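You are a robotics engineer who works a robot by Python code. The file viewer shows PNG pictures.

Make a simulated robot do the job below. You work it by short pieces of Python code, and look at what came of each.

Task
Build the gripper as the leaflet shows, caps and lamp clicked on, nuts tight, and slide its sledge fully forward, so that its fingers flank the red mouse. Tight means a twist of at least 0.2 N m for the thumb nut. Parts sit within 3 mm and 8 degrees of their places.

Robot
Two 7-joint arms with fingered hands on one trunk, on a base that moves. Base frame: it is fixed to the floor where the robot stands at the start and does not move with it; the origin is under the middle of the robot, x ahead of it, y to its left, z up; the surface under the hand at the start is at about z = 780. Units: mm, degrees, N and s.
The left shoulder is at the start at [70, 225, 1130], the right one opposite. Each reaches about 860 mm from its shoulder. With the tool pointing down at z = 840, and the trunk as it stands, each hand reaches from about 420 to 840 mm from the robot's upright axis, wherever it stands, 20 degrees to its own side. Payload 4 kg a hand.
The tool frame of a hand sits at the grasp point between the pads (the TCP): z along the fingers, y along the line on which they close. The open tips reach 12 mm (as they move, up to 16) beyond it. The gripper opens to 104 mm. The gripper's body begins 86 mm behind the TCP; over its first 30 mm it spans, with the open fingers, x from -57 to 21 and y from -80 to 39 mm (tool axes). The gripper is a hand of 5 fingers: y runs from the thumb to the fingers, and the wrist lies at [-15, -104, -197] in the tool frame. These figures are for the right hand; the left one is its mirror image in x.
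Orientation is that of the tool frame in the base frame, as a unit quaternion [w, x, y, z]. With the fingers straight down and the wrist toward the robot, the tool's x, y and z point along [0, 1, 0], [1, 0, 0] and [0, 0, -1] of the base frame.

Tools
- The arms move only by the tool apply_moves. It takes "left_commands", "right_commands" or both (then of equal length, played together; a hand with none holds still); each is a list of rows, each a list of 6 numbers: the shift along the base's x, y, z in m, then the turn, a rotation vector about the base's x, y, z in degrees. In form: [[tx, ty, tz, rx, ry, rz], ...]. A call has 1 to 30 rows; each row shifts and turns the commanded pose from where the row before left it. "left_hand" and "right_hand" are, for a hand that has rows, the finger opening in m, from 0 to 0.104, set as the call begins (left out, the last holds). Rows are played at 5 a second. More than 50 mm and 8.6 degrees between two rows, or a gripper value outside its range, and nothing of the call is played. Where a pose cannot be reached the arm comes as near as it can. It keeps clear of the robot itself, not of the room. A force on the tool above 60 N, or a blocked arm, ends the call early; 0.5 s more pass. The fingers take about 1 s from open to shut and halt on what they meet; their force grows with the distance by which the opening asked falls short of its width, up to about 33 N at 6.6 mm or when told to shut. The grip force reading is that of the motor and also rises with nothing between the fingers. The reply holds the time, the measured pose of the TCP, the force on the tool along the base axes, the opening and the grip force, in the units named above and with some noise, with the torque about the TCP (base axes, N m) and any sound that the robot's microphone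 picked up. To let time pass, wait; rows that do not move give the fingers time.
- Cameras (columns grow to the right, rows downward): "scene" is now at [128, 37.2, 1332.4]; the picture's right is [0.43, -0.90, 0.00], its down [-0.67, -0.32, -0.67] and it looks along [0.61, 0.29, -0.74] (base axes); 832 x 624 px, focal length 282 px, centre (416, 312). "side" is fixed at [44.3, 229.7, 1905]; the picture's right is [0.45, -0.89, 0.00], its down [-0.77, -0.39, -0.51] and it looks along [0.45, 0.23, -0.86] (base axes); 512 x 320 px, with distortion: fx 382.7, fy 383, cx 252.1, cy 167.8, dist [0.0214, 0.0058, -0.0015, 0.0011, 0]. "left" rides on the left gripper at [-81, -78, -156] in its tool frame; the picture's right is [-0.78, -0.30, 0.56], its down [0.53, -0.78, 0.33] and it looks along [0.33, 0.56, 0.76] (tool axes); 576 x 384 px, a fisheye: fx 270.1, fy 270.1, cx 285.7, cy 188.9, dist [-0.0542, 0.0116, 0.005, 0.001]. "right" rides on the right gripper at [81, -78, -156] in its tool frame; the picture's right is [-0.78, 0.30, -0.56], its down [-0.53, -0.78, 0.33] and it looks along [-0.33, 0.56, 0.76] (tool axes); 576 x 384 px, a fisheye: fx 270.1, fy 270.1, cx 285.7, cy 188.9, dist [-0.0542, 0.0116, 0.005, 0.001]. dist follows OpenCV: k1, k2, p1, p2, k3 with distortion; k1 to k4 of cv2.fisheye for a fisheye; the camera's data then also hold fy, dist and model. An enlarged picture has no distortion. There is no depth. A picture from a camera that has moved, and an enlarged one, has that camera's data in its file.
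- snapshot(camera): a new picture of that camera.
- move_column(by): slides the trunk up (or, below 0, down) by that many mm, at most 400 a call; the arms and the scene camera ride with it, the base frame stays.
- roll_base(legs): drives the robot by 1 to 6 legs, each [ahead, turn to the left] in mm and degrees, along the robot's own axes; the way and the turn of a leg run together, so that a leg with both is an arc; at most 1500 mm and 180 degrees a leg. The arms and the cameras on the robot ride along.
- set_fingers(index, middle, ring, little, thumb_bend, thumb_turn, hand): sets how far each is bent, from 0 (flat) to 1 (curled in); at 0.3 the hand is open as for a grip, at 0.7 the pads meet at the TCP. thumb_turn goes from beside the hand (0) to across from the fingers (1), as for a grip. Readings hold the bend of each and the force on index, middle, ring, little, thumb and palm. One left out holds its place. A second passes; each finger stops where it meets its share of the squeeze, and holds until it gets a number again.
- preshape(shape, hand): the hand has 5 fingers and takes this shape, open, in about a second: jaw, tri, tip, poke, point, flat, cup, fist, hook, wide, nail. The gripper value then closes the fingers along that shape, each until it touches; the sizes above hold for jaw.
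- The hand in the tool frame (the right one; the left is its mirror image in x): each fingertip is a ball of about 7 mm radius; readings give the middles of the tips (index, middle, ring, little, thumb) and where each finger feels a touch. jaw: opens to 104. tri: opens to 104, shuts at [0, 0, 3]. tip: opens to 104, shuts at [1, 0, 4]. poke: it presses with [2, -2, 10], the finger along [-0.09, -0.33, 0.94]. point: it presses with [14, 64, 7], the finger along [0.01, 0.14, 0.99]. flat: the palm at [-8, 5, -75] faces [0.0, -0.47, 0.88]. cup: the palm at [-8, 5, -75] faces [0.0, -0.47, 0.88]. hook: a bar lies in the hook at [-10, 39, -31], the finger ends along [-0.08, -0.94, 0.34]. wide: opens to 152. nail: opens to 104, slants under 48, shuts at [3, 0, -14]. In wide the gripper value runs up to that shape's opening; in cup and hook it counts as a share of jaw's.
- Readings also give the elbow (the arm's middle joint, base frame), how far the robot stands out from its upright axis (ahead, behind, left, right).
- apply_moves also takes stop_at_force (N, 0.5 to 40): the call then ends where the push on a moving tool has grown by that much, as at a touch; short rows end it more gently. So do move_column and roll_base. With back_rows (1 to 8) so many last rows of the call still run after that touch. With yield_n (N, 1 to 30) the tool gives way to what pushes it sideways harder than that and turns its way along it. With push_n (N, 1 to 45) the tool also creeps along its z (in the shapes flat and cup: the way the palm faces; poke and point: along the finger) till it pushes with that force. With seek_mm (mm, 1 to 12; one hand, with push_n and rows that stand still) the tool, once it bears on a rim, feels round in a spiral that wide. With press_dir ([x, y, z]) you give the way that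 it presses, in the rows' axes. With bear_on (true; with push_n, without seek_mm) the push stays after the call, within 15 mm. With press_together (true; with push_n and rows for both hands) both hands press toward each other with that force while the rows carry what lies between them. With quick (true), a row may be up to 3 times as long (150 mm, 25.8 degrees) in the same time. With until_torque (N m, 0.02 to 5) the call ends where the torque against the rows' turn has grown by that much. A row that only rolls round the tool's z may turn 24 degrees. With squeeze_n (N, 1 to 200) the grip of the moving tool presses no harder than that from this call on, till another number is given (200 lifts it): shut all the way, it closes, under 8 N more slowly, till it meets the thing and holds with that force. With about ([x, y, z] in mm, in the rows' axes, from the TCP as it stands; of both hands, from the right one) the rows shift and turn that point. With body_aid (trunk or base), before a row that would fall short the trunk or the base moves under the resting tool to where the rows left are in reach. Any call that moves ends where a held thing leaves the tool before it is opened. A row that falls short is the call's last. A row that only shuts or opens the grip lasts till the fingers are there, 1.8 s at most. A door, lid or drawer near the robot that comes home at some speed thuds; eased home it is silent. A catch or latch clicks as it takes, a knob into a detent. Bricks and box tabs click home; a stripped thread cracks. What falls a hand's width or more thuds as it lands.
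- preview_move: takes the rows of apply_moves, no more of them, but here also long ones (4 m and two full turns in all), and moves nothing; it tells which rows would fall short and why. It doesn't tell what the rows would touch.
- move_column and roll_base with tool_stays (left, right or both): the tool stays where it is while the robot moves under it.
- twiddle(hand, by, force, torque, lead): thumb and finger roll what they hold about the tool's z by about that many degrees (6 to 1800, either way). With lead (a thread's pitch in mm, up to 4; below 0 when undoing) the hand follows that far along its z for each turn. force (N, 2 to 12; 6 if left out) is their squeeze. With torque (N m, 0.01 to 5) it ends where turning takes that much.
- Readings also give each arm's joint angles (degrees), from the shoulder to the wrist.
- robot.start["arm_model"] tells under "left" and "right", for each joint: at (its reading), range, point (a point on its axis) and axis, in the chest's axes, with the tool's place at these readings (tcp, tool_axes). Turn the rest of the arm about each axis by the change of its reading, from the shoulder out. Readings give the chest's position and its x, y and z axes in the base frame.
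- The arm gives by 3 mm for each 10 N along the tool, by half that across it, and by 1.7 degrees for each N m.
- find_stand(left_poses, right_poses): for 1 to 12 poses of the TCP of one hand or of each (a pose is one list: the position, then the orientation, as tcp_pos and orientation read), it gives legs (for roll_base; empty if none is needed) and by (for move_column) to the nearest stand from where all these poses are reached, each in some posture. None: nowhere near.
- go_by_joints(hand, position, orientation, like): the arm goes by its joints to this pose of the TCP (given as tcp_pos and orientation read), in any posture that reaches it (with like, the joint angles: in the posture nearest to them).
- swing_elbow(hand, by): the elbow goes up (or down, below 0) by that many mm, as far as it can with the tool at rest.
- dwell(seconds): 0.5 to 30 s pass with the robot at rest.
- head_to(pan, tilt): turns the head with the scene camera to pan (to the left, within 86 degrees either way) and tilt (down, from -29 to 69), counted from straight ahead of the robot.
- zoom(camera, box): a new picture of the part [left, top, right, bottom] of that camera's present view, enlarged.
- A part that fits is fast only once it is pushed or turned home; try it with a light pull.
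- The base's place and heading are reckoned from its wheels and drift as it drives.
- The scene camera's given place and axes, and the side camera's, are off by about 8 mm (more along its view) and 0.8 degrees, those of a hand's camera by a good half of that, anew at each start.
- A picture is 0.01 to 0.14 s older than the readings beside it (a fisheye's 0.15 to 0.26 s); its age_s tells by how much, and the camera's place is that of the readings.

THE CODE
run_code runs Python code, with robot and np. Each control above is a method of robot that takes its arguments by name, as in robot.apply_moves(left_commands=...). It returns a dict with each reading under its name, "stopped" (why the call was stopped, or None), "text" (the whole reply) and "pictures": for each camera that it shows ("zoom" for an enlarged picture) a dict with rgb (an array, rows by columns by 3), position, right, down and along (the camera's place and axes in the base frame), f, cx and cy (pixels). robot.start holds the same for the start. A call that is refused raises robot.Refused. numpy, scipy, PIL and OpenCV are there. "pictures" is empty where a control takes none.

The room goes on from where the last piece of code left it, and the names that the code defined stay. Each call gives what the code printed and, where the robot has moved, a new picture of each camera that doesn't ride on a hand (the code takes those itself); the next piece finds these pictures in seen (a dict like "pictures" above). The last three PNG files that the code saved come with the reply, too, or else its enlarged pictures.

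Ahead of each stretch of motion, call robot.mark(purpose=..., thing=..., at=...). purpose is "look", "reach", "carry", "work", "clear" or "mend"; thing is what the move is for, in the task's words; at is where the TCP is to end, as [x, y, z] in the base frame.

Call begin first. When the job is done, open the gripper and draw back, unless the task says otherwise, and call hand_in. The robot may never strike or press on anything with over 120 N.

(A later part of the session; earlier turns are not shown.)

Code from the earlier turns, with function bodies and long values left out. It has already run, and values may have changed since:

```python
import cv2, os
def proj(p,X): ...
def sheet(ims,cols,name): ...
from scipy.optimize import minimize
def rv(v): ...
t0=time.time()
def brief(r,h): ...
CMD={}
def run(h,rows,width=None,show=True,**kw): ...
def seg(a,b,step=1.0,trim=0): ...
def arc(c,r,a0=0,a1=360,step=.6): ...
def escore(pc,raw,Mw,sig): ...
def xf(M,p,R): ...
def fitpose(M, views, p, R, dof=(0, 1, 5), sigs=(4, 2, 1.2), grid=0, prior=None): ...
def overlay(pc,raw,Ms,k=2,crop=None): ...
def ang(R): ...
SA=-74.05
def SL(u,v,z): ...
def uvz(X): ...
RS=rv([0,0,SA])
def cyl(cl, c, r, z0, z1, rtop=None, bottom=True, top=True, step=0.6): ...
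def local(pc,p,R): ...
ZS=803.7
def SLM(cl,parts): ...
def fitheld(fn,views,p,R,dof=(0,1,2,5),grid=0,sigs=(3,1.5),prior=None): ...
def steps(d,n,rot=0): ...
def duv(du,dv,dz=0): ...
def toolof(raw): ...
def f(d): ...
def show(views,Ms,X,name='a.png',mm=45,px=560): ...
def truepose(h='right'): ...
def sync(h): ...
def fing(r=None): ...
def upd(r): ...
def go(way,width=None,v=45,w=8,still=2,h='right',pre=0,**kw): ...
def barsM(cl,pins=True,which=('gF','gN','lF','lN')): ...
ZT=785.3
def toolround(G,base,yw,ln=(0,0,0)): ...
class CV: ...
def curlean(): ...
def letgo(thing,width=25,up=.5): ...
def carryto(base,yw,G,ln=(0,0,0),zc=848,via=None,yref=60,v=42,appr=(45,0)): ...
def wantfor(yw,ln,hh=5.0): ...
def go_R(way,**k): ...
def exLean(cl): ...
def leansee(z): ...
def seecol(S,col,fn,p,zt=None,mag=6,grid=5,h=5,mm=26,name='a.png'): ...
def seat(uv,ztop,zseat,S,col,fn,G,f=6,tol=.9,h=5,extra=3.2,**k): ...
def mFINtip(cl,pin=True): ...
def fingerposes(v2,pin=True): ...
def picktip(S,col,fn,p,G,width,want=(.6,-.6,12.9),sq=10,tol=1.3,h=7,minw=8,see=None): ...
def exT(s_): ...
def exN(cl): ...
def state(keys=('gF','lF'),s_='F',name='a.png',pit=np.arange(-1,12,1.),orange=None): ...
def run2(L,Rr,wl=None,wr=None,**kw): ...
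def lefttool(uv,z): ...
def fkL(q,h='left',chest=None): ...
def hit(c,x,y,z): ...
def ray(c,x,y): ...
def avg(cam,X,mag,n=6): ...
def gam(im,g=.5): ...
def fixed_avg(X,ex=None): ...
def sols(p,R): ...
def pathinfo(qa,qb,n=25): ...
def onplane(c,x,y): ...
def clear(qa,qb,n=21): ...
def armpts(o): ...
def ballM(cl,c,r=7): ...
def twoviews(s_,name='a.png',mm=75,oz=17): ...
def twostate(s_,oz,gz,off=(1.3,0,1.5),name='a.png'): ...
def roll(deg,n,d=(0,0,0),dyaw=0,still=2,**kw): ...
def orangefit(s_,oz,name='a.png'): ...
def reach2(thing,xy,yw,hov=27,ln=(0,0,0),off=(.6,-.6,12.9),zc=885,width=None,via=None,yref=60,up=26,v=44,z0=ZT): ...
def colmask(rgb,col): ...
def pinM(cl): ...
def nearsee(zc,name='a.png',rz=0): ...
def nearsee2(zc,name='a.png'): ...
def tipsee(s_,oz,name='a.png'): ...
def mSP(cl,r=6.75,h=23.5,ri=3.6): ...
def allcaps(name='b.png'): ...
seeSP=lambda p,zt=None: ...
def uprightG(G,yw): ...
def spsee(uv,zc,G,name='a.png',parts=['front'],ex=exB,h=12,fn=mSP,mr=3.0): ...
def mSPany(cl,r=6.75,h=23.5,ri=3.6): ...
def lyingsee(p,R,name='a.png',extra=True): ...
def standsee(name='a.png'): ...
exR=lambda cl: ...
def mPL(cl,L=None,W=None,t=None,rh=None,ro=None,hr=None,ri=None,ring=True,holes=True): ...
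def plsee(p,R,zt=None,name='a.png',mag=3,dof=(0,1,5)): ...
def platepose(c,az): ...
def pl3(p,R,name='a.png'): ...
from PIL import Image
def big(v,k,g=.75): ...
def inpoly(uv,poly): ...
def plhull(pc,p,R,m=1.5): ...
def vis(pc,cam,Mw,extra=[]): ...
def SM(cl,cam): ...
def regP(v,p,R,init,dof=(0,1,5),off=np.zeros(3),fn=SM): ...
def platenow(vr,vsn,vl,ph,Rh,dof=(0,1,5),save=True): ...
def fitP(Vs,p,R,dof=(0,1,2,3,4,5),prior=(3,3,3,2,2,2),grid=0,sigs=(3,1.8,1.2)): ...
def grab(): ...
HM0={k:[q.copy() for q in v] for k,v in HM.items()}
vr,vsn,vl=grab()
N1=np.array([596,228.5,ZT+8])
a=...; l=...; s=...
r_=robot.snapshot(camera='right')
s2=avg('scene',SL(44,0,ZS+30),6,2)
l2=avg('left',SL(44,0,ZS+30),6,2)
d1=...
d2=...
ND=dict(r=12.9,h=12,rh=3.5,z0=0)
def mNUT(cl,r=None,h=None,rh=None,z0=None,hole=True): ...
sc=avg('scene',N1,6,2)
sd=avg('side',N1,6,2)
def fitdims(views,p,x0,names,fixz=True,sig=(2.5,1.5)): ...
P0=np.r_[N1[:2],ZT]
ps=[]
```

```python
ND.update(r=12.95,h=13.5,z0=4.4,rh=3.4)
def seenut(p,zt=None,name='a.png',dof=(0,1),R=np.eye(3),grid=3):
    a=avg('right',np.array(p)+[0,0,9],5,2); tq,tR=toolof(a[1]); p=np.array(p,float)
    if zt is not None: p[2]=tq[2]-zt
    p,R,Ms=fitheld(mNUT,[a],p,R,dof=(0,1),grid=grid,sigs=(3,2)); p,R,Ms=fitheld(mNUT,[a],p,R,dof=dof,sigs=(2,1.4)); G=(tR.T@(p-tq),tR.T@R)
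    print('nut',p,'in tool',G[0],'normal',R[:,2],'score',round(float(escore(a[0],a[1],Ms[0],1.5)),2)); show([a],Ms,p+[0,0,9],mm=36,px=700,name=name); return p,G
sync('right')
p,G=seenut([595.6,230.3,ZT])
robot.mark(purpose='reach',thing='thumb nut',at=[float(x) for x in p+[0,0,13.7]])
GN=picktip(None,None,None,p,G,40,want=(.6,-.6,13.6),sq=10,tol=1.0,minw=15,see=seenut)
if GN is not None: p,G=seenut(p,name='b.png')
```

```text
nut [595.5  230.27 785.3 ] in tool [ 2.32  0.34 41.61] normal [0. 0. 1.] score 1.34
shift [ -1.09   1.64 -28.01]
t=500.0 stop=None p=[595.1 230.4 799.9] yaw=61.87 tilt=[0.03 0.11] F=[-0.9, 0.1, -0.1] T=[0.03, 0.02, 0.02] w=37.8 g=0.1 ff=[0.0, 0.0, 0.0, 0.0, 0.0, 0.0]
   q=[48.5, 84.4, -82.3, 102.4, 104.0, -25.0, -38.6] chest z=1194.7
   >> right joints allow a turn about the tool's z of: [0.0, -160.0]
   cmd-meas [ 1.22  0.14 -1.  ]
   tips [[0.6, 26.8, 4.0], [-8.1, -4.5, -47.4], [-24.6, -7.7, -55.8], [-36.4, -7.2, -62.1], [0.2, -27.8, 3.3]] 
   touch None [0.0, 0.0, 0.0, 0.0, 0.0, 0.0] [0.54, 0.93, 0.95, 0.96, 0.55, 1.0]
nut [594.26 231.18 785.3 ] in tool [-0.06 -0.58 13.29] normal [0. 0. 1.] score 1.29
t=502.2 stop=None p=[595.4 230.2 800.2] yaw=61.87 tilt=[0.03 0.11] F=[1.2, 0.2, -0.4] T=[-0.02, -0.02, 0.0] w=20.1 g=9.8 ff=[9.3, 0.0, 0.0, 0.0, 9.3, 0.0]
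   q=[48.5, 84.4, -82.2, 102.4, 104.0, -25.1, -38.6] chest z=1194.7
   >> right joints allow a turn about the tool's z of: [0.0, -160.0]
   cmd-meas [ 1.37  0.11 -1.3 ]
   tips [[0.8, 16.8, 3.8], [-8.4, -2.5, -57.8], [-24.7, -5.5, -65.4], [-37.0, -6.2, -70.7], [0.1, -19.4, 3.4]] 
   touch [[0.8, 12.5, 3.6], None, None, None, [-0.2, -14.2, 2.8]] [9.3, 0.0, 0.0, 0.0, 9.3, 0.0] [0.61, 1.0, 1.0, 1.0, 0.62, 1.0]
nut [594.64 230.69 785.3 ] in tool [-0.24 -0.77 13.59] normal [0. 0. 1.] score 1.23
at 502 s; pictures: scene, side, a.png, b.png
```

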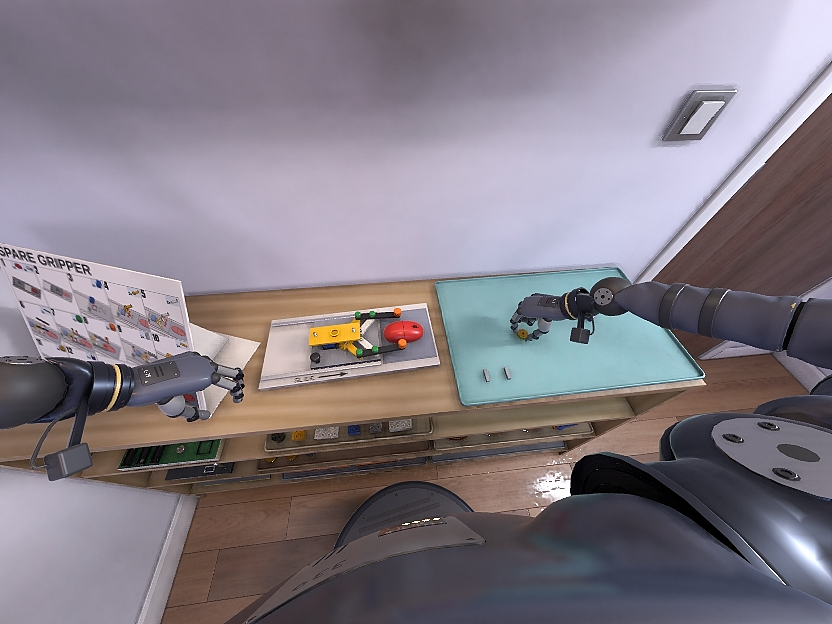

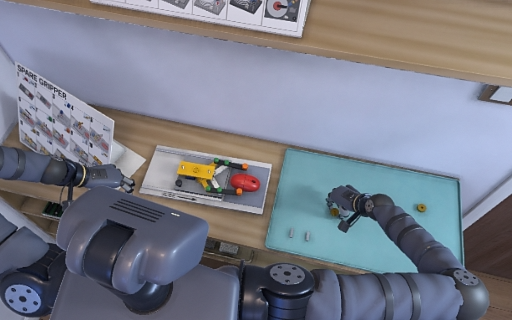

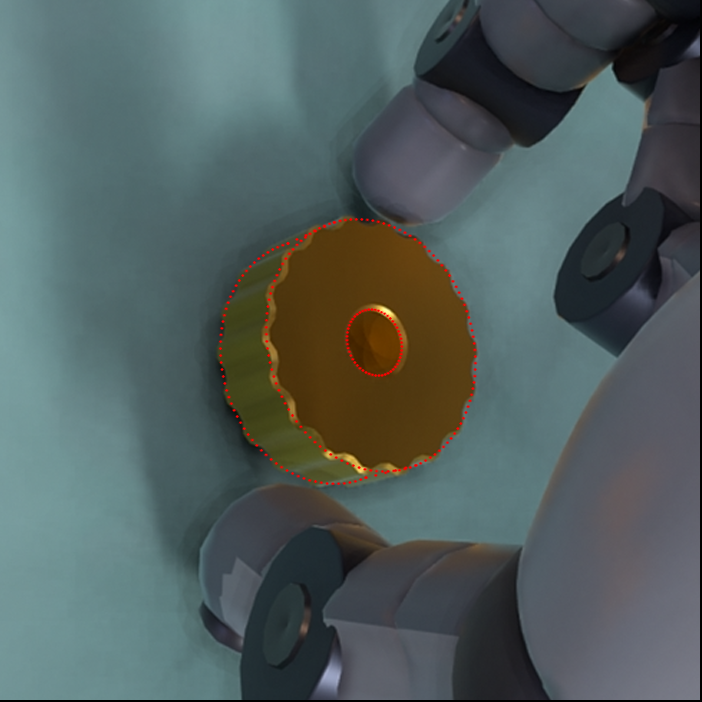

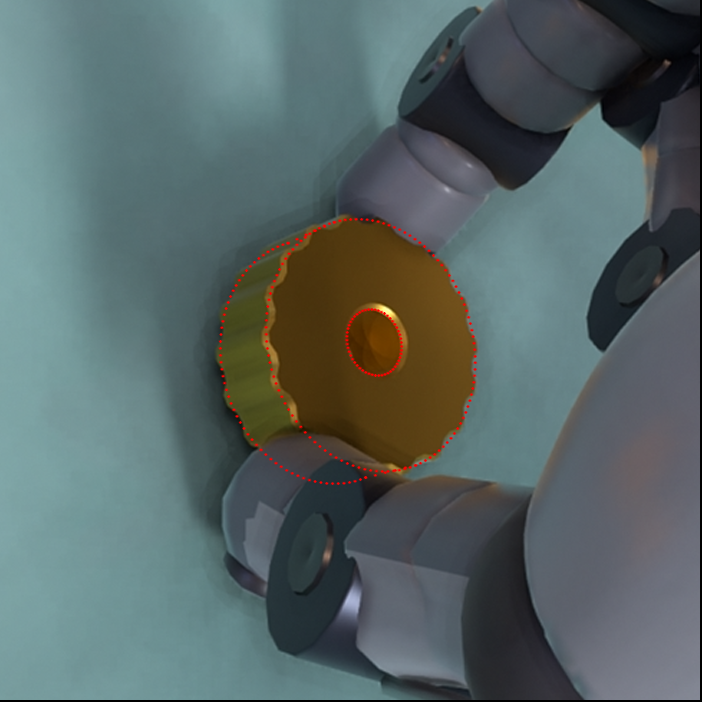

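```python
GN=G
base=SL(0,0,ZS+1.7+42+6); ywN=76
robot.mark(purpose='carry',thing='thumb nut',at=[float(x) for x in toolround(GN,base-[0,0,8],ywN,np.zeros(3))])
r=run('right',steps(duv(-2,0,24),3)+[[0]*6]); fing()
tq,tR=truepose(); p,G=seenut(tq+tR@GN[0],dof=(0,1,3,4),R=tR@GN[1],grid=1.5)
if r['right_gripper_width']>17 and np.abs(G[0][:2]-GN[0][:2]).max()<1.5:
    tp=toolround(GN,base,ywN,np.zeros(3)); p0=CMD['right'][0]; y0,l0=curlean(); Z=np.zeros(3)
    uv0=uvz(p0); 
    r=go([(SL(uv0[0]-45,uv0[1]*.9,858),y0+1,Z),(SL(260,uv0[1]*.45,884),68,Z),(SL(80,0,884),74,Z),(tp+duv(22,0,13),ywN,Z),(tp+duv(2,0,6),ywN,Z),(tp,ywN,Z)],v=40,w=7,still=3); fing()
    X=SL(0,0,ZS+45); vs=[avg('right',X,3,2),avg('scene',X,6,2),avg('left',X,6,2)]; tq,tR=truepose(); p=tq+tR@GN[0]
    show(vs,[xf(mNUT(local(v[0],p,np.eye(3))),p,np.eye(3)) for v in vs],X,mm=45,px=660,name='b.png')
```

```text
t=503.4 stop=None p=[596.3 232.2 823.1] yaw=61.87 tilt=[0.03 0.11] F=[-0.3, 0.0, -0.3] T=[0.0, -0.01, 0.0] w=20.1 g=10.5 ff=[9.2, 0.1, 0.0, 0.0, 9.2, 0.1]
   q=[50.1, 86.3, -80.6, 105.1, 102.3, -27.9, -35.4] chest z=1194.7
   >> right joints allow a turn about the tool's z of: [0.0, -160.0]
   cmd-meas [-0.08  0.03 -0.2 ]
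   tips [[0.8, 16.8, 3.8], [-8.4, -2.5, -57.8], [-24.9, -4.0, -65.9], [-37.3, -4.8, -70.6], [0.1, -19.4, 3.4]] 
   touch [[1.2, 12.9, 3.6], None, None, None, [-0.3, -13.0, 3.2]] [9.2, 0.1, 0.0, 0.0, 9.2, 0.1] [0.61, 1.0, 1.0, 1.0, 0.62, 1.0]
nut [593.12 233.56 809.09] in tool [ 0.47 -0.59 13.59] normal [ 0.04 -0.03  1.  ] score 1.37
rows 18 wall 135
t=507.1 stop=None p=[493.2 726.  867.9] yaw=76.11 tilt=[ 0.23 -0.03] F=[-0.6, -0.4, -0.2] T=[0.02, 0.01, 0.0] w=20.1 g=10.3 ff=[9.2, 0.0, 0.0, 0.1, 9.1, 0.1]
   q=[66.9, 13.7, -82.8, 88.1, 53.7, -55.8, 23.6] chest z=1194.7
   >> right joints allow a turn about the tool's z of: [120.0, -90.0]
   cmd-meas [ 3.78  0.77 -0.91]
   tips [[0.8, 16.8, 3.8], [-8.4, -2.5, -57.8], [-24.9, -4.0, -65.9], [-37.3, -4.8, -70.6], [2.1, -19.3, 3.0]] 
   touch [[1.6, 12.9, 3.9], None, None, None, [1.7, -13.5, 2.3]] [9.2, 0.0, 0.0, 0.1, 9.1, 0.1] [0.61, 1.0, 1.0, 1.0, 0.62, 1.0]
at 507 s; pictures: scene, side, a.png, b.png
```

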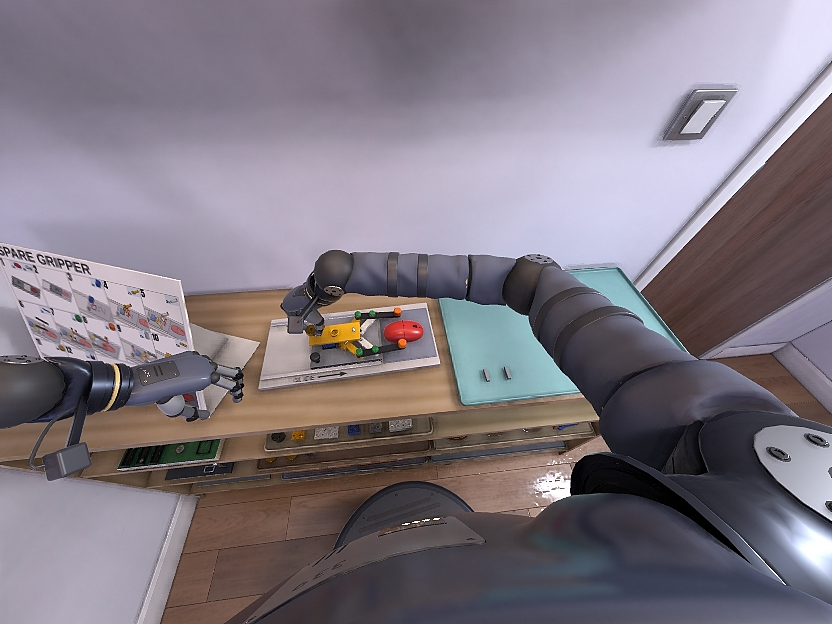

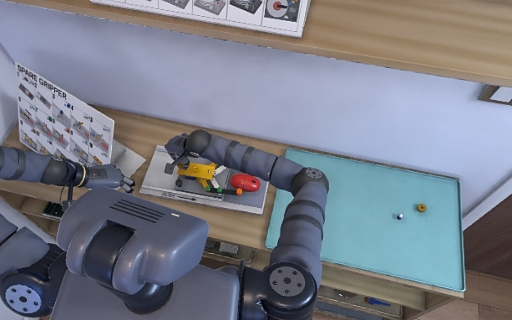

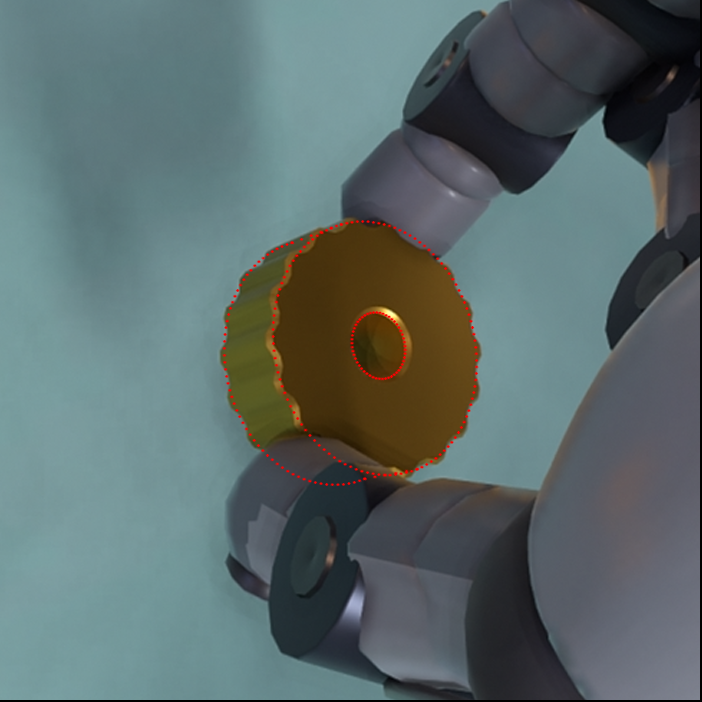

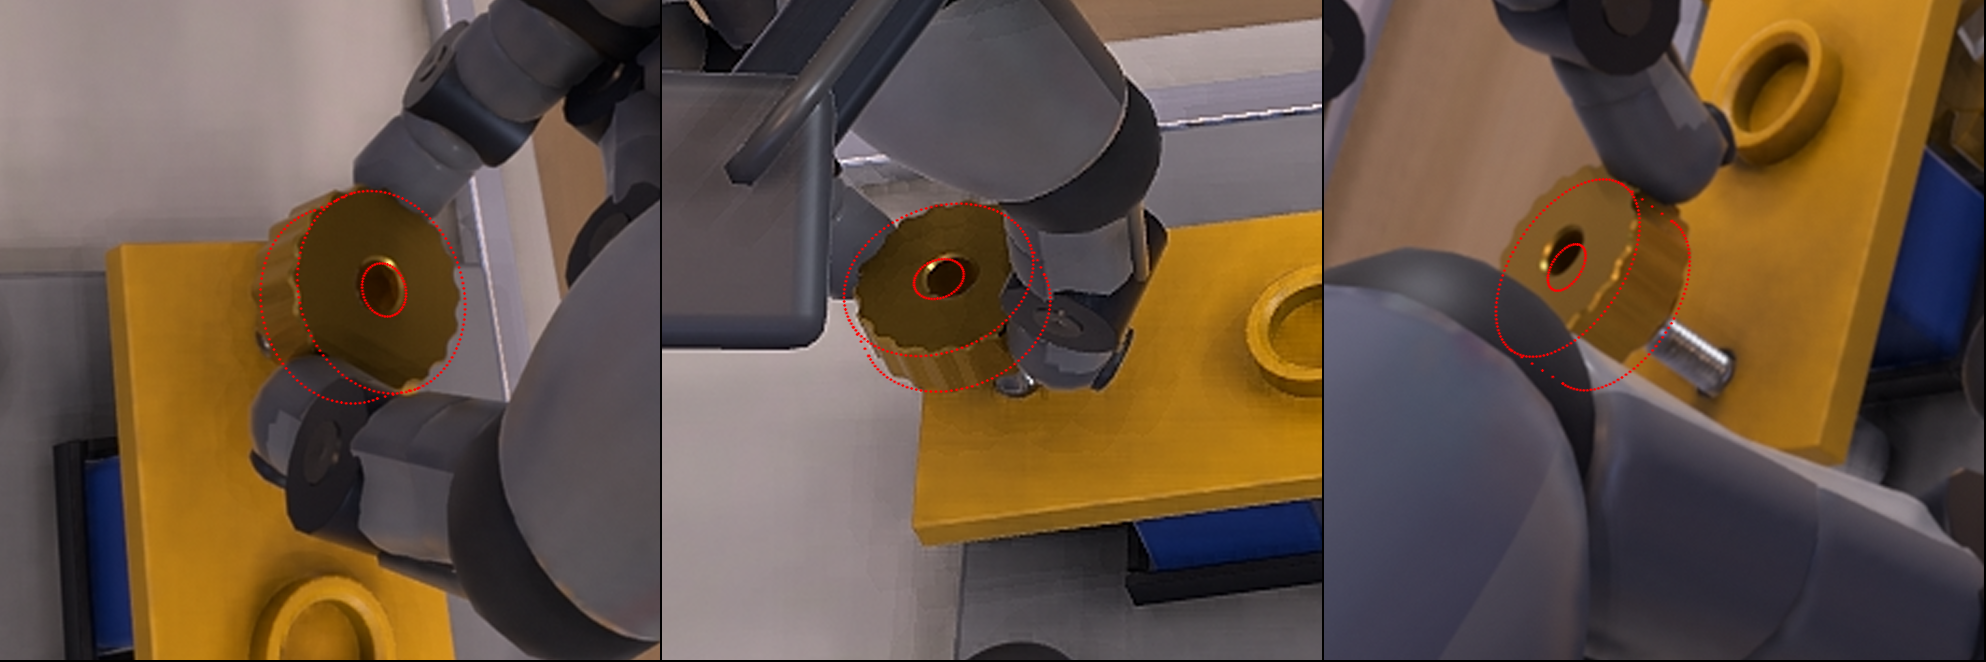

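```python
HMe={'right':[],'scene':[],'left':[HM0['left'][2]]}
HM=HMe
pS=SL(44,0,ZS+29.8); RSp=rv([0,0,SA+180])
def SM2(cl,cam):
    o=[]
    F=SLM(cl,['frame']); o.append(F[(F[:,1]<-23.2)&(F[:,2]<.1)]); o.append(SLM(cl,['edge']))
    for k in(['sqN','rdN']+(['rdF'] if cam=='scene' else [])):
        M=SLM(cl,[k]); o+= [M[M[:,2]>8.3]]*2
    B=barsM(cl,False,which=('gN','lN')); o.append(B[np.abs(B[:,1])<38])
    return np.vstack(o)
V2=[regP(s,pS,RSp,(1,0,1.55),off=np.array([1,0,1.5]),dof=(0,1),fn=SM2),regP(l,pS,RSp,(-.4,.2,3.75),off=np.array([0,0,3.7]),dof=(0,1),fn=SM2)]
print([(v[3],round(float(v[4]),2)) for v in V2])
pS,RSp,Ms=fitP(V2,pS,RSp); print('plate',uvz(pS)-[0,0,ZS],ang(RSp)-SA,RS.T@RSp[:,2])
mPOST=lambda cl: cyl(cl,(0,0),2.95,-11.5,0,1.6,bottom=False,step=.3)
POST={}; MM=[[M] for M in Ms]
for u in(0,88):
    p,R,M2=fitheld(mPOST,V2,SL(u,0,ZS+42),np.eye(3),dof=(0,1,2),sigs=(1.8,1.1)); POST[u]=p; print('post',u,uvz(p)-[0,0,ZS])
    for j in(0,1): MM[j].append(M2[j])
ims=[overlay(v[0],dict(v[1],rgb=gam(v[1]['rgb'],.75)),[np.vstack(M),v[2]],k=k,crop=(SL(44,-8,ZS+30),c)) for v,M,k,c in zip(V2,MM,(3,2),(520,570))]
for im,n in zip(ims,'ab'): Image.fromarray(im).save(n+'.png')
```

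```text
[(array([ 0.94, -0.4 ,  1.55]), 0.0), (array([-0.18,  0.02,  3.75]), 0.0)]
plate [43.98  0.35 29.07] 180.2079033812771 [-0.   -0.02  1.  ]
post 0 [-0.4  -0.79 42.59]
post 88 [87.49 -0.48 42.46]
at 507 s; pictures: a.png, b.png
```

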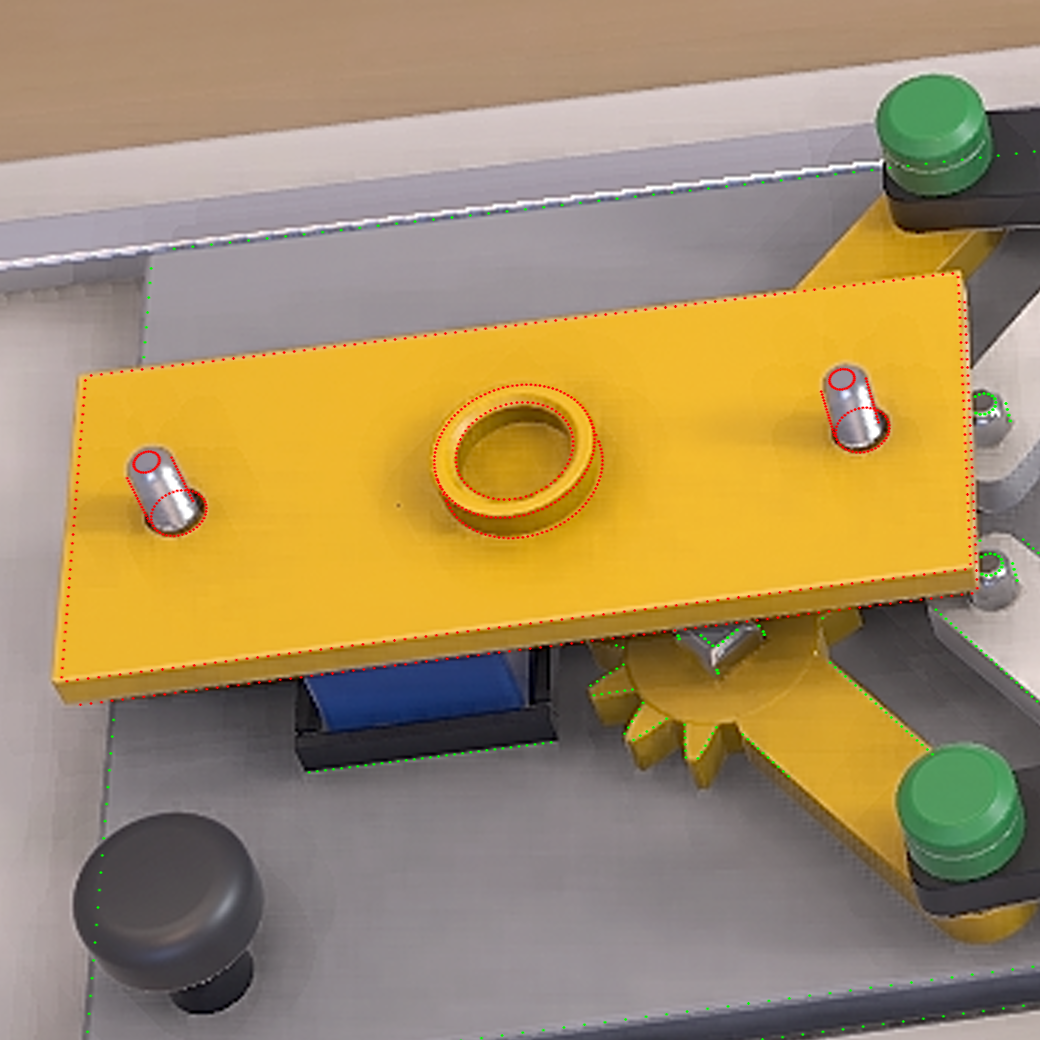

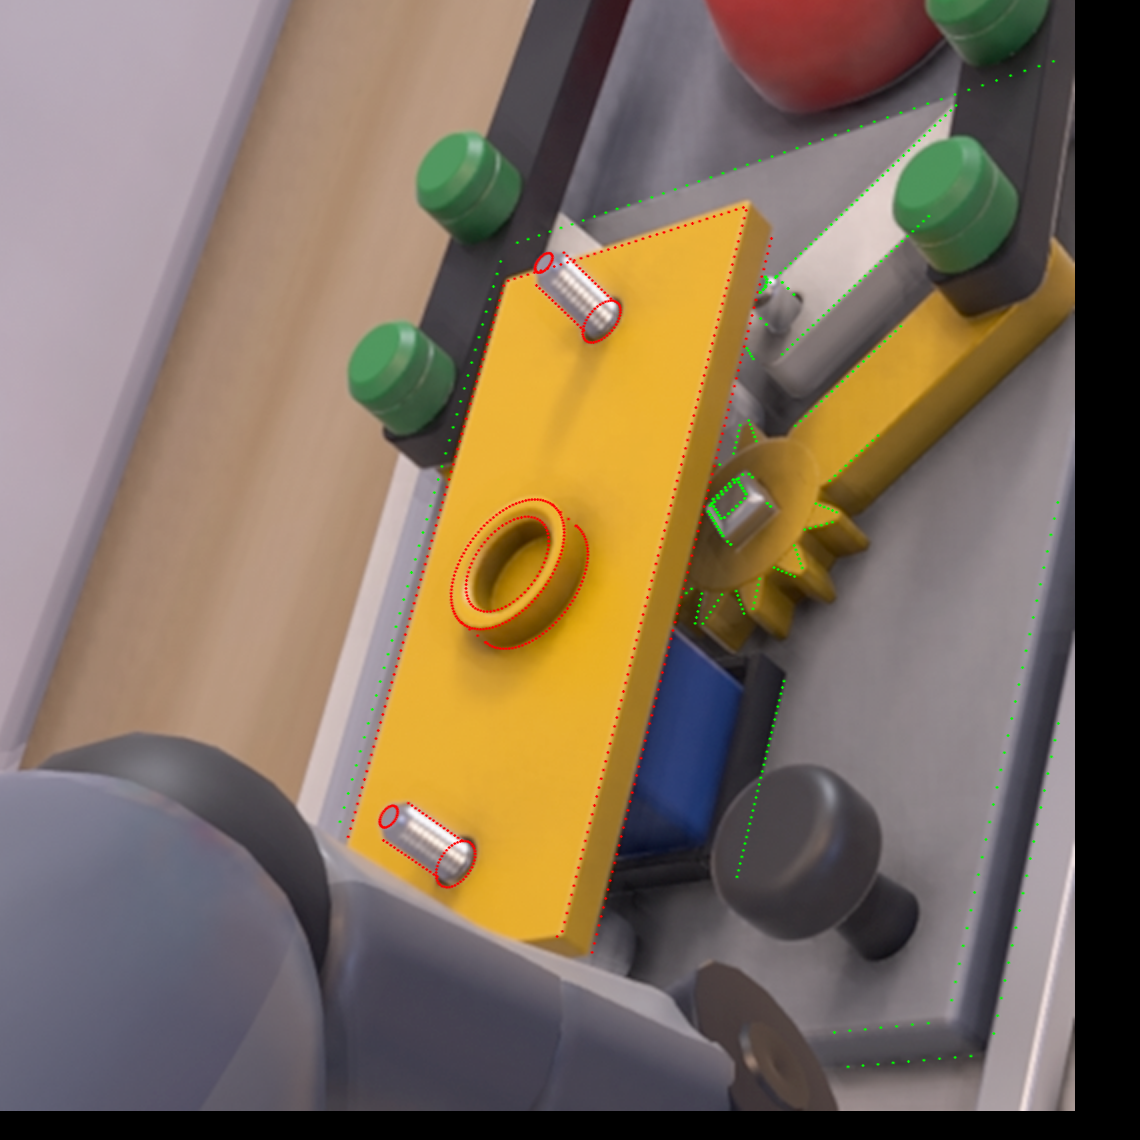

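```python
def yellowmask(rgb,k=13):
    h=cv2.cvtColor(cv2.GaussianBlur(rgb,(0,0),1),cv2.COLOR_RGB2HSV); m=((h[...,0]>12)&(h[...,0]<30)&(h[...,1]>150)&(h[...,2]>70)).astype(np.uint8)
    return cv2.dilate(m,np.ones((k,k),np.uint8))>0
def cylhull(pc,p,R,r,z0,z1):
    t=np.linspace(0,2*np.pi,24); C=np.vstack([np.c_[r*np.cos(t),r*np.sin(t),np.full(24,z)] for z in(z0,z1)]); return cv2.convexHull(proj(pc,C@R.T+p).astype(np.float32))[:,0]
INIT={'right':(0,1,1.2),'scene':(.9,-.3,1.55),'left':(-.3,.1,3.75)}
def regPL(v,hide=[],ring=True,grid=3):
    pc,raw=v[:2]; cam=raw['cam']; P=pS+np.array(INIT[cam]); M0=mPL(local(pc,pS,RSp),ring=ring); h,w=raw['rgb'].shape[:2]
    for it in range(2):
        uv=proj(pc,xf(M0,P,RSp)[:,:3]); k=(uv[:,0]>8)&(uv[:,0]<w-8)&(uv[:,1]>8)&(uv[:,1]<h-8); ym=yellowmask(raw['rgb'],21 if it==0 else 7)
        k[k]&=ym[uv[k,1].astype(int),uv[k,0].astype(int)]
        for (p,R,r,z0,z1) in hide: k&=~inpoly(uv,cylhull(pc,p+(P-pS),R,r,z0,z1))
        if cam=='left': k&=~inpoly(uv,HM0['left'][2]+(proj(pc,SL(44,0,ZS+35))[0]-proj(vl[0],SL(44,0,ZS+35))[0]))
        M=M0[k]
        if it==0: P,Q=fitpose(M,[(pc,raw)],P,RSp,dof=(0,1),grid=grid,sigs=(2.2,1.5))
        else: P,Q=fitpose(M,[(pc,raw)],P,RSp,dof=(0,1),sigs=(1.5,1.1))
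    q=dict(pc); q['position']=pc['position']-(P-pS); return q,raw,xf(M,pS,RSp),P-pS,0.
def nutsee(G,fn=mNUT,rr=14.5,zz=(0,14.5),others=[],name='a.png',X=None,ring=True,zmid=8,mm=36):
    tq,tR=truepose(); p=tq+tR@G[0]; R=tR@G[1]; X=p+[0,0,zmid]
    raws=[avg('right',X-[0,0,10],3,3),avg('scene',X,6,3),avg('left',X,6,3)]
    ph=p-np.array(INIT['right']); vs=[regPL(v,hide=[(ph,R,rr+1,zz[0],zz[1])]+others,ring=ring) for v in raws]; print('reg',[v[3] for v in vs])
    tq,tR=toolof(vs[0][1]); p=tq+tR@G[0]-vs[0][3]; print('pred',uvz(p)-[0,0,ZS],RS.T@R[:,2])
    p,R,Ms=fitheld(fn,vs,p,R,dof=(0,1,2),grid=1.5,sigs=(2.5,1.5),prior=(3,3,3)); print('fit3',uvz(p)-[0,0,ZS])
    p2,R2,Ms=fitheld(fn,vs,p,R,dof=(0,1,2,3,4),sigs=(1.5,1.1),prior=(3,3,3,5,5)); print('fit5',uvz(p2)-[0,0,ZS],RS.T@R2[:,2],'mid',uvz(p2+R2[:,2]*zmid)-[0,0,ZS])
    Gn=(tR.T@(p2+vs[0][3]-tq),tR.T@R2); print('in tool',Gn[0],Gn[1][:,2])
    vv=[(v[0],dict(v[1],rgb=gam(v[1]['rgb'],.7)),v[2]) for v in vs]
    show(vv,[np.vstack([M,xf(seg([0,0,-14],[0,0,0],.8),p2,R2)]) for M in Ms],p2+[0,0,2],mm=mm,px=660,name=name); return uvz(p2)-[0,0,ZS],R2,Gn,vs
uN,RN,Gn,vs=nutsee(GN)
```

```text
reg [array([-0.45,  1.68,  1.2 ]), array([ 1.07, -0.31,  1.55]), array([-0.26,  0.4 ,  3.75])]
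pred [-0.18 -3.84 49.44] [ 0. -0.  1.]
fit3 [-0.77 -4.57 48.58]
fit5 [-0.81 -4.51 48.57] [ 0. -0.  1.] mid [-0.79 -4.51 56.57]
in tool [ 0.65 -0.56 14.46] [ 0.  0. -1.]
at 507 s; pictures: a.png
```

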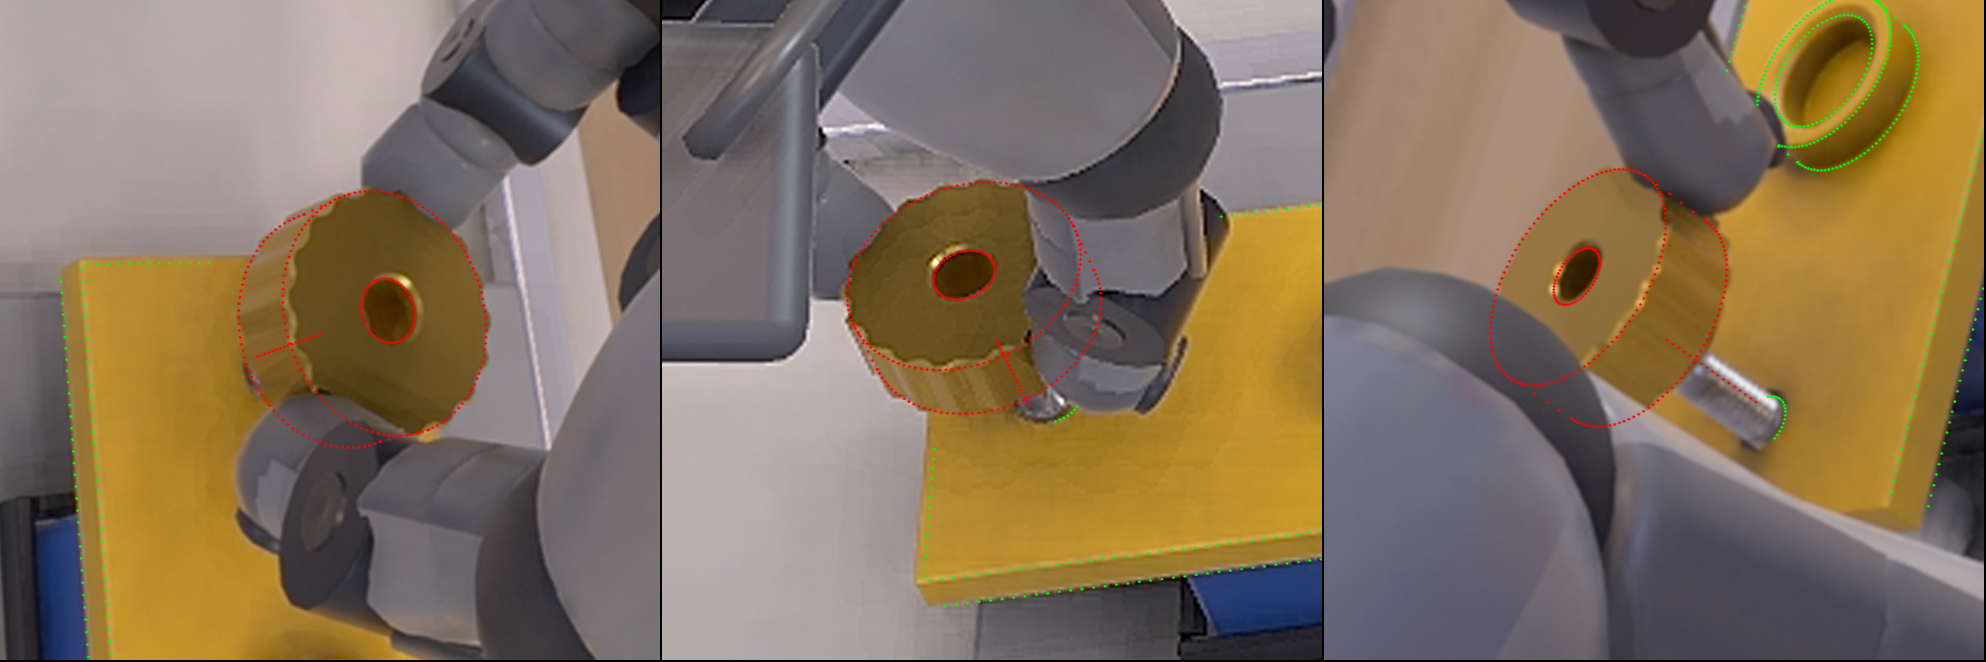

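```python
GN=(np.array([1.0,-.56,13.8]),Gn[1])
r=run('right',steps(duv(.4,3.6,-3.2),3)+[[0]*6]*3); fing()
uN,RN,Gn,vs=nutsee(GN)
```

```text
t=508.4 stop=None p=[498.2 728.5 865.3] yaw=76.11 tilt=[ 0.23 -0.03] F=[-0.9, 0.0, -0.7] T=[0.02, 0.03, -0.03] w=20.0 g=10.2 ff=[9.4, 0.1, 0.1, 0.0, 9.4, 0.0]
   q=[66.8, 13.5, -82.7, 86.9, 54.0, -55.2, 22.7] chest z=1194.7
   >> right joints allow a turn about the tool's z of: [110.0, -90.0]
   cmd-meas [ 2.35 -1.13 -1.51]
   tips [[0.8, 16.8, 3.8], [-8.4, -2.5, -57.8], [-24.9, -4.0, -65.9], [-37.3, -4.8, -70.6], [0.4, -18.6, 3.2]] 
   touch [[0.7, 13.2, 4.0], None, None, None, [0.7, -13.7, 3.1]] [9.4, 0.1, 0.1, 0.0, 9.4, 0.0] [0.61, 1.0, 1.0, 1.0, 0.62, 1.0]
reg [array([-0.99,  1.11,  1.2 ]), array([ 1.06, -0.35,  1.55]), array([-0.28,  0.08,  3.75])]
pred [-0.88 -0.04 45.11] [ 0. -0.  1.]
fit3 [-0.54  0.55 45.17]
fit5 [-0.53  0.44 45.17] [0.   0.01 1.  ] mid [-0.52  0.51 53.17]
in tool [ 0.41 -0.62 13.73] [-0.01  0.01 -1.  ]
at 508 s; pictures: scene, side, a.png
```

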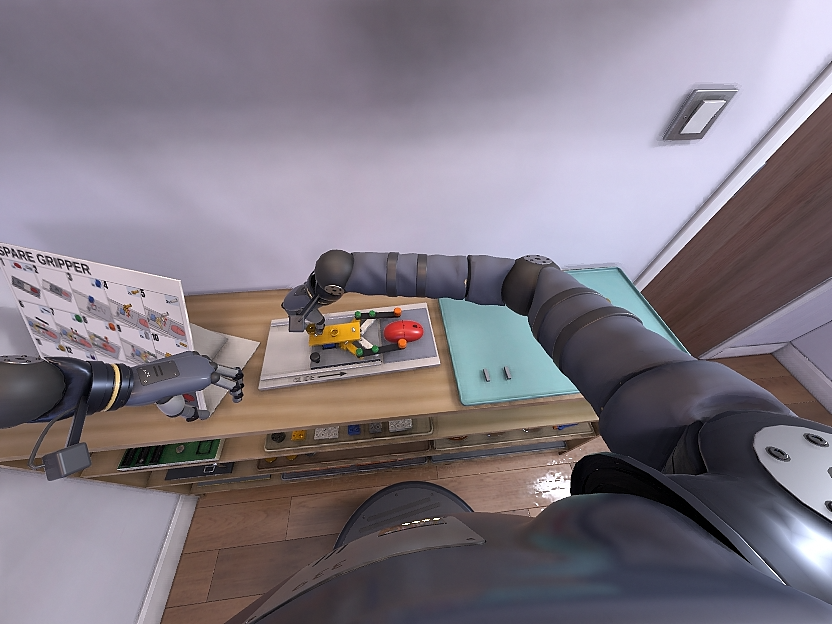

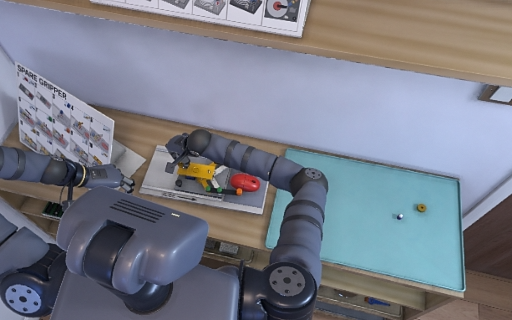

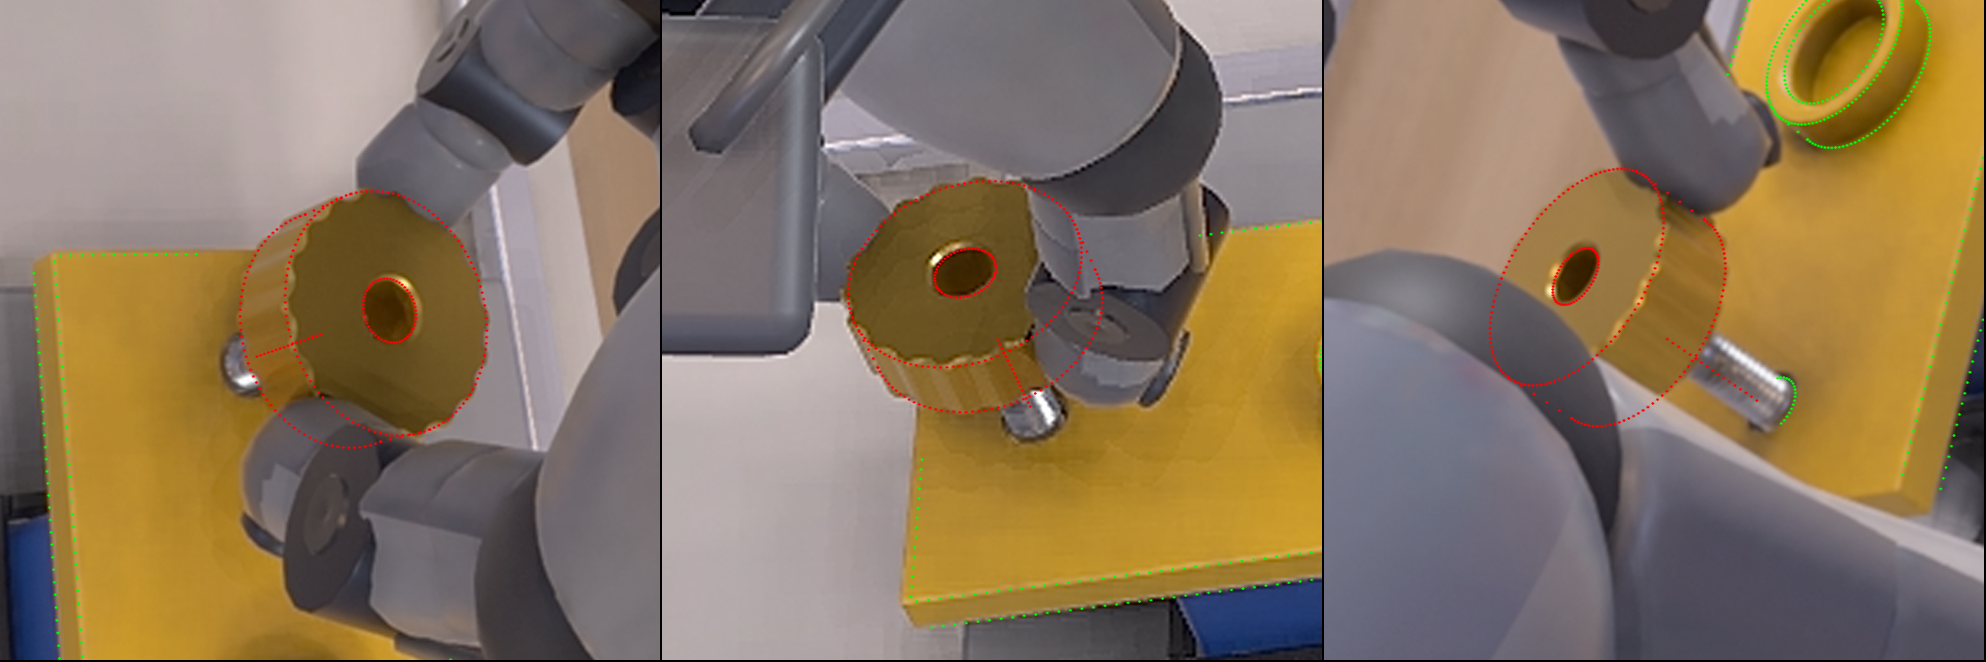

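```python
GN=Gn
robot.mark(purpose='carry',thing='thumb nut',at=[float(x) for x in CMD['right'][0]-[0,0,8]])
z0=truepose()[0][2]
r=run('right',steps(duv(.15,-.45,-2),1)+steps([0,0,-15],8)+[[0]*6],stop_at_force=2.0); fing(); print('sunk',z0-truepose()[0][2])
uN,RN,Gn,vs=nutsee(GN)
```

```text
t=510.6 stop=stopped in row 9 (right hand): the force on the tool changed by as much as was asked; the commanded pose now lies on the row's line, as far along as the tool got p=[498.1 727.8 853.2] yaw=76.11 tilt=[ 0.23 -0.03] F=[0.5, 0.9, 1.0] T=[0.0, -0.02, -0.02] w=20.0 g=9.8 ff=[9.8, 0.0, 0.0, 0.0, 9.5, 0.0]
   q=[65.6, 13.4, -83.1, 86.1, 53.1, -54.1, 22.4] chest z=1194.7
   >> right joints allow a turn about the tool's z of: [100.0, -90.0]
   >> stopped in row 9 (right hand): the force on the tool changed by as much as was asked; the commanded pose now lies on the row's line, as far along as the tool got
   cmd-meas [-1.66  0.13 -1.3 ]
   tips [[0.8, 16.8, 3.8], [-8.4, -2.5, -57.8], [-24.9, -4.0, -65.9], [-37.3, -4.8, -70.6], [0.4, -18.6, 3.2]] 
   touch [[0.5, 12.6, 4.4], None, None, None, [1.3, -13.8, 3.3]] [9.8, 0.0, 0.0, 0.0, 9.5, 0.0] [0.61, 1.0, 1.0, 1.0, 0.62, 1.0]
sunk 11.914693087431829
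reg [array([-0.97,  1.18,  1.2 ]), array([ 1.1 , -0.39,  1.55]), array([-0.19, -0.06,  3.75])]
pred [-0.35 -0.05 33.26] [0.   0.01 1.  ]
fit3 [-0.14 -0.42 33.49]
fit5 [-0.19 -0.14 33.49] [ 0.   -0.01  1.  ] mid [-0.15 -0.24 41.49]
in tool [ 0.4 -0.8 13.5] [ 0.01 -0.01 -1.  ]
at 511 s; pictures: scene, side, a.png
```

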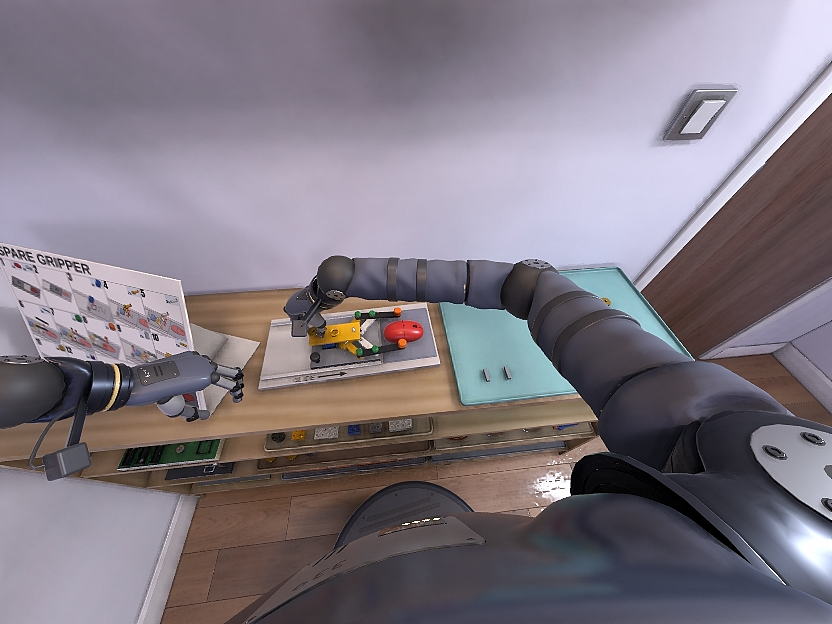

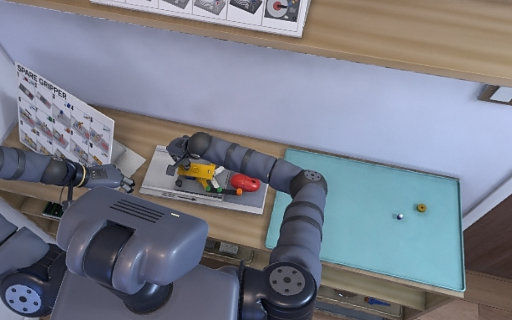

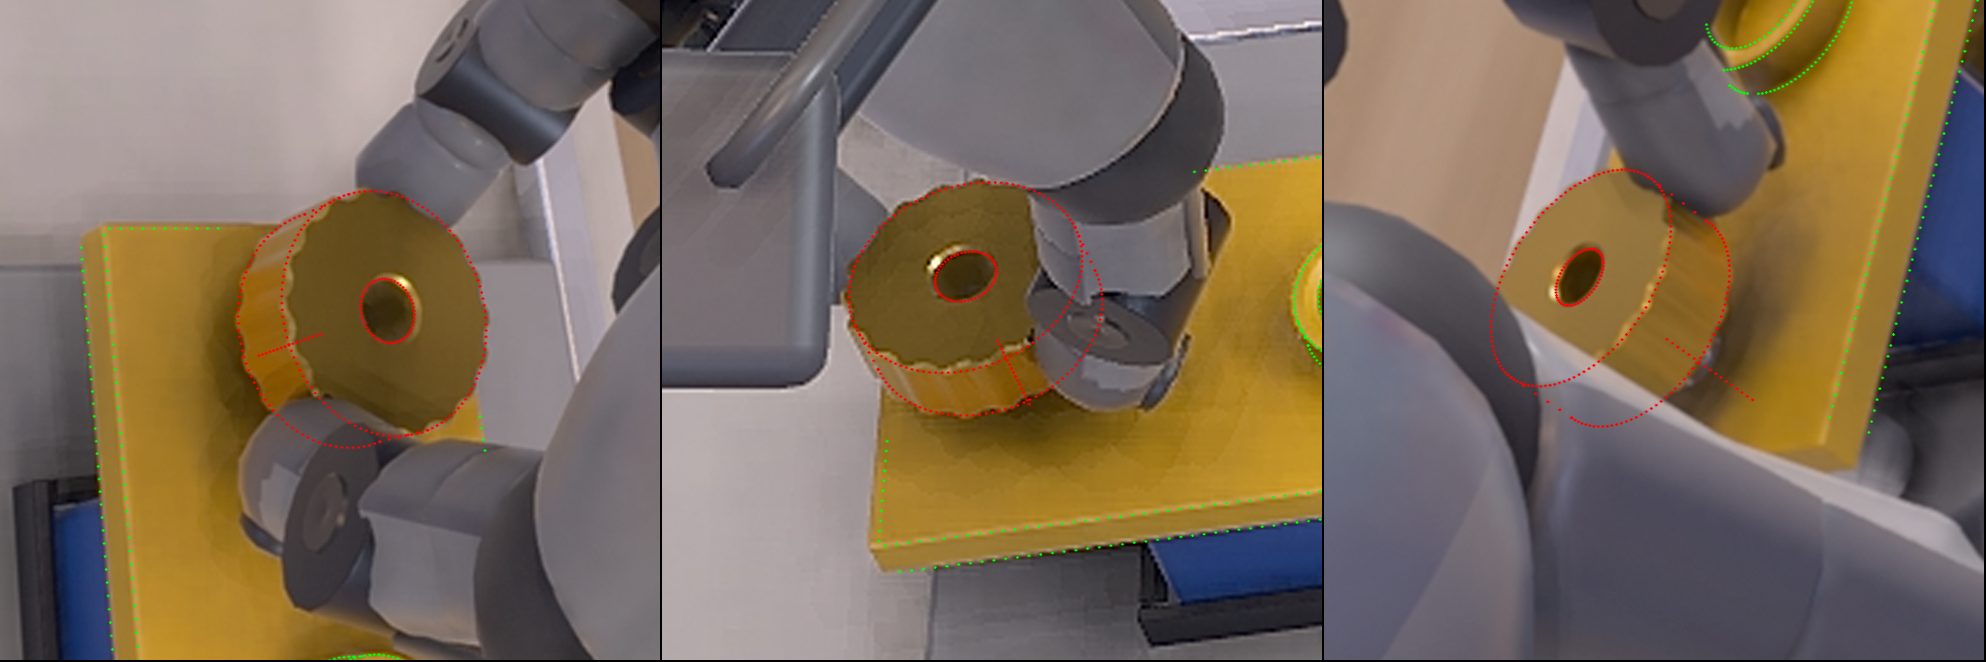

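```python
robot.mark(purpose='work',thing='thumb nut',at=[float(x) for x in CMD['right'][0]-[0,0,4]])
r=upd(robot.twiddle(hand='right',by=400,force=6,torque=0.3,lead=1.0)); brief(r,'right'); fing(); sync('right')
tq,tR=truepose(); Gg=(tR.T@(SL(-.2,-.2,ZS+32.3)+vs[0][3]-tq),tR.T)
uN,RN,Gn,vs=nutsee(Gg)
```

```text
t=531.1 stop=None p=[498.  727.5 851.4] yaw=76.11 tilt=[ 0.23 -0.03] F=[-0.2, 0.2, -0.5] T=[0.02, -0.01, 0.0] w=26.8 g=0.1 ff=[0.1, 0.1, 0.1, 0.0, 0.1, 0.1]
   q=[65.5, 13.4, -83.1, 86.0, 53.0, -54.0, 22.3] chest z=1194.7
   >> fingers rolled: 401.0
   >> strokes: 10
   tips [[8.2, 20.7, 3.6], [-9.2, -3.0, -51.0], [-25.0, -5.9, -60.6], [-36.9, -5.3, -66.0], [-6.4, -21.3, 2.6]] 
   touch None [0.1, 0.1, 0.1, 0.0, 0.1, 0.1] [0.59, 0.95, 0.98, 0.99, 0.63, 1.0]
reg [array([-0.96,  1.04,  1.2 ]), array([ 1.08, -0.52,  1.55]), array([-0.27,  0.14,  3.75])]
pred [-0.33 -0.17 32.3 ] [-0. -0.  1.]
fit3 [-0.26 -0.46 32.21]
fit5 [-0.35 -0.29 32.27] [ 0.01 -0.02  1.  ] mid [-0.3  -0.43 40.27]
in tool [ 0.84 -0.5  14.13] [ 0.01 -0.01 -1.  ]
at 531 s; pictures: scene, side, a.png
```

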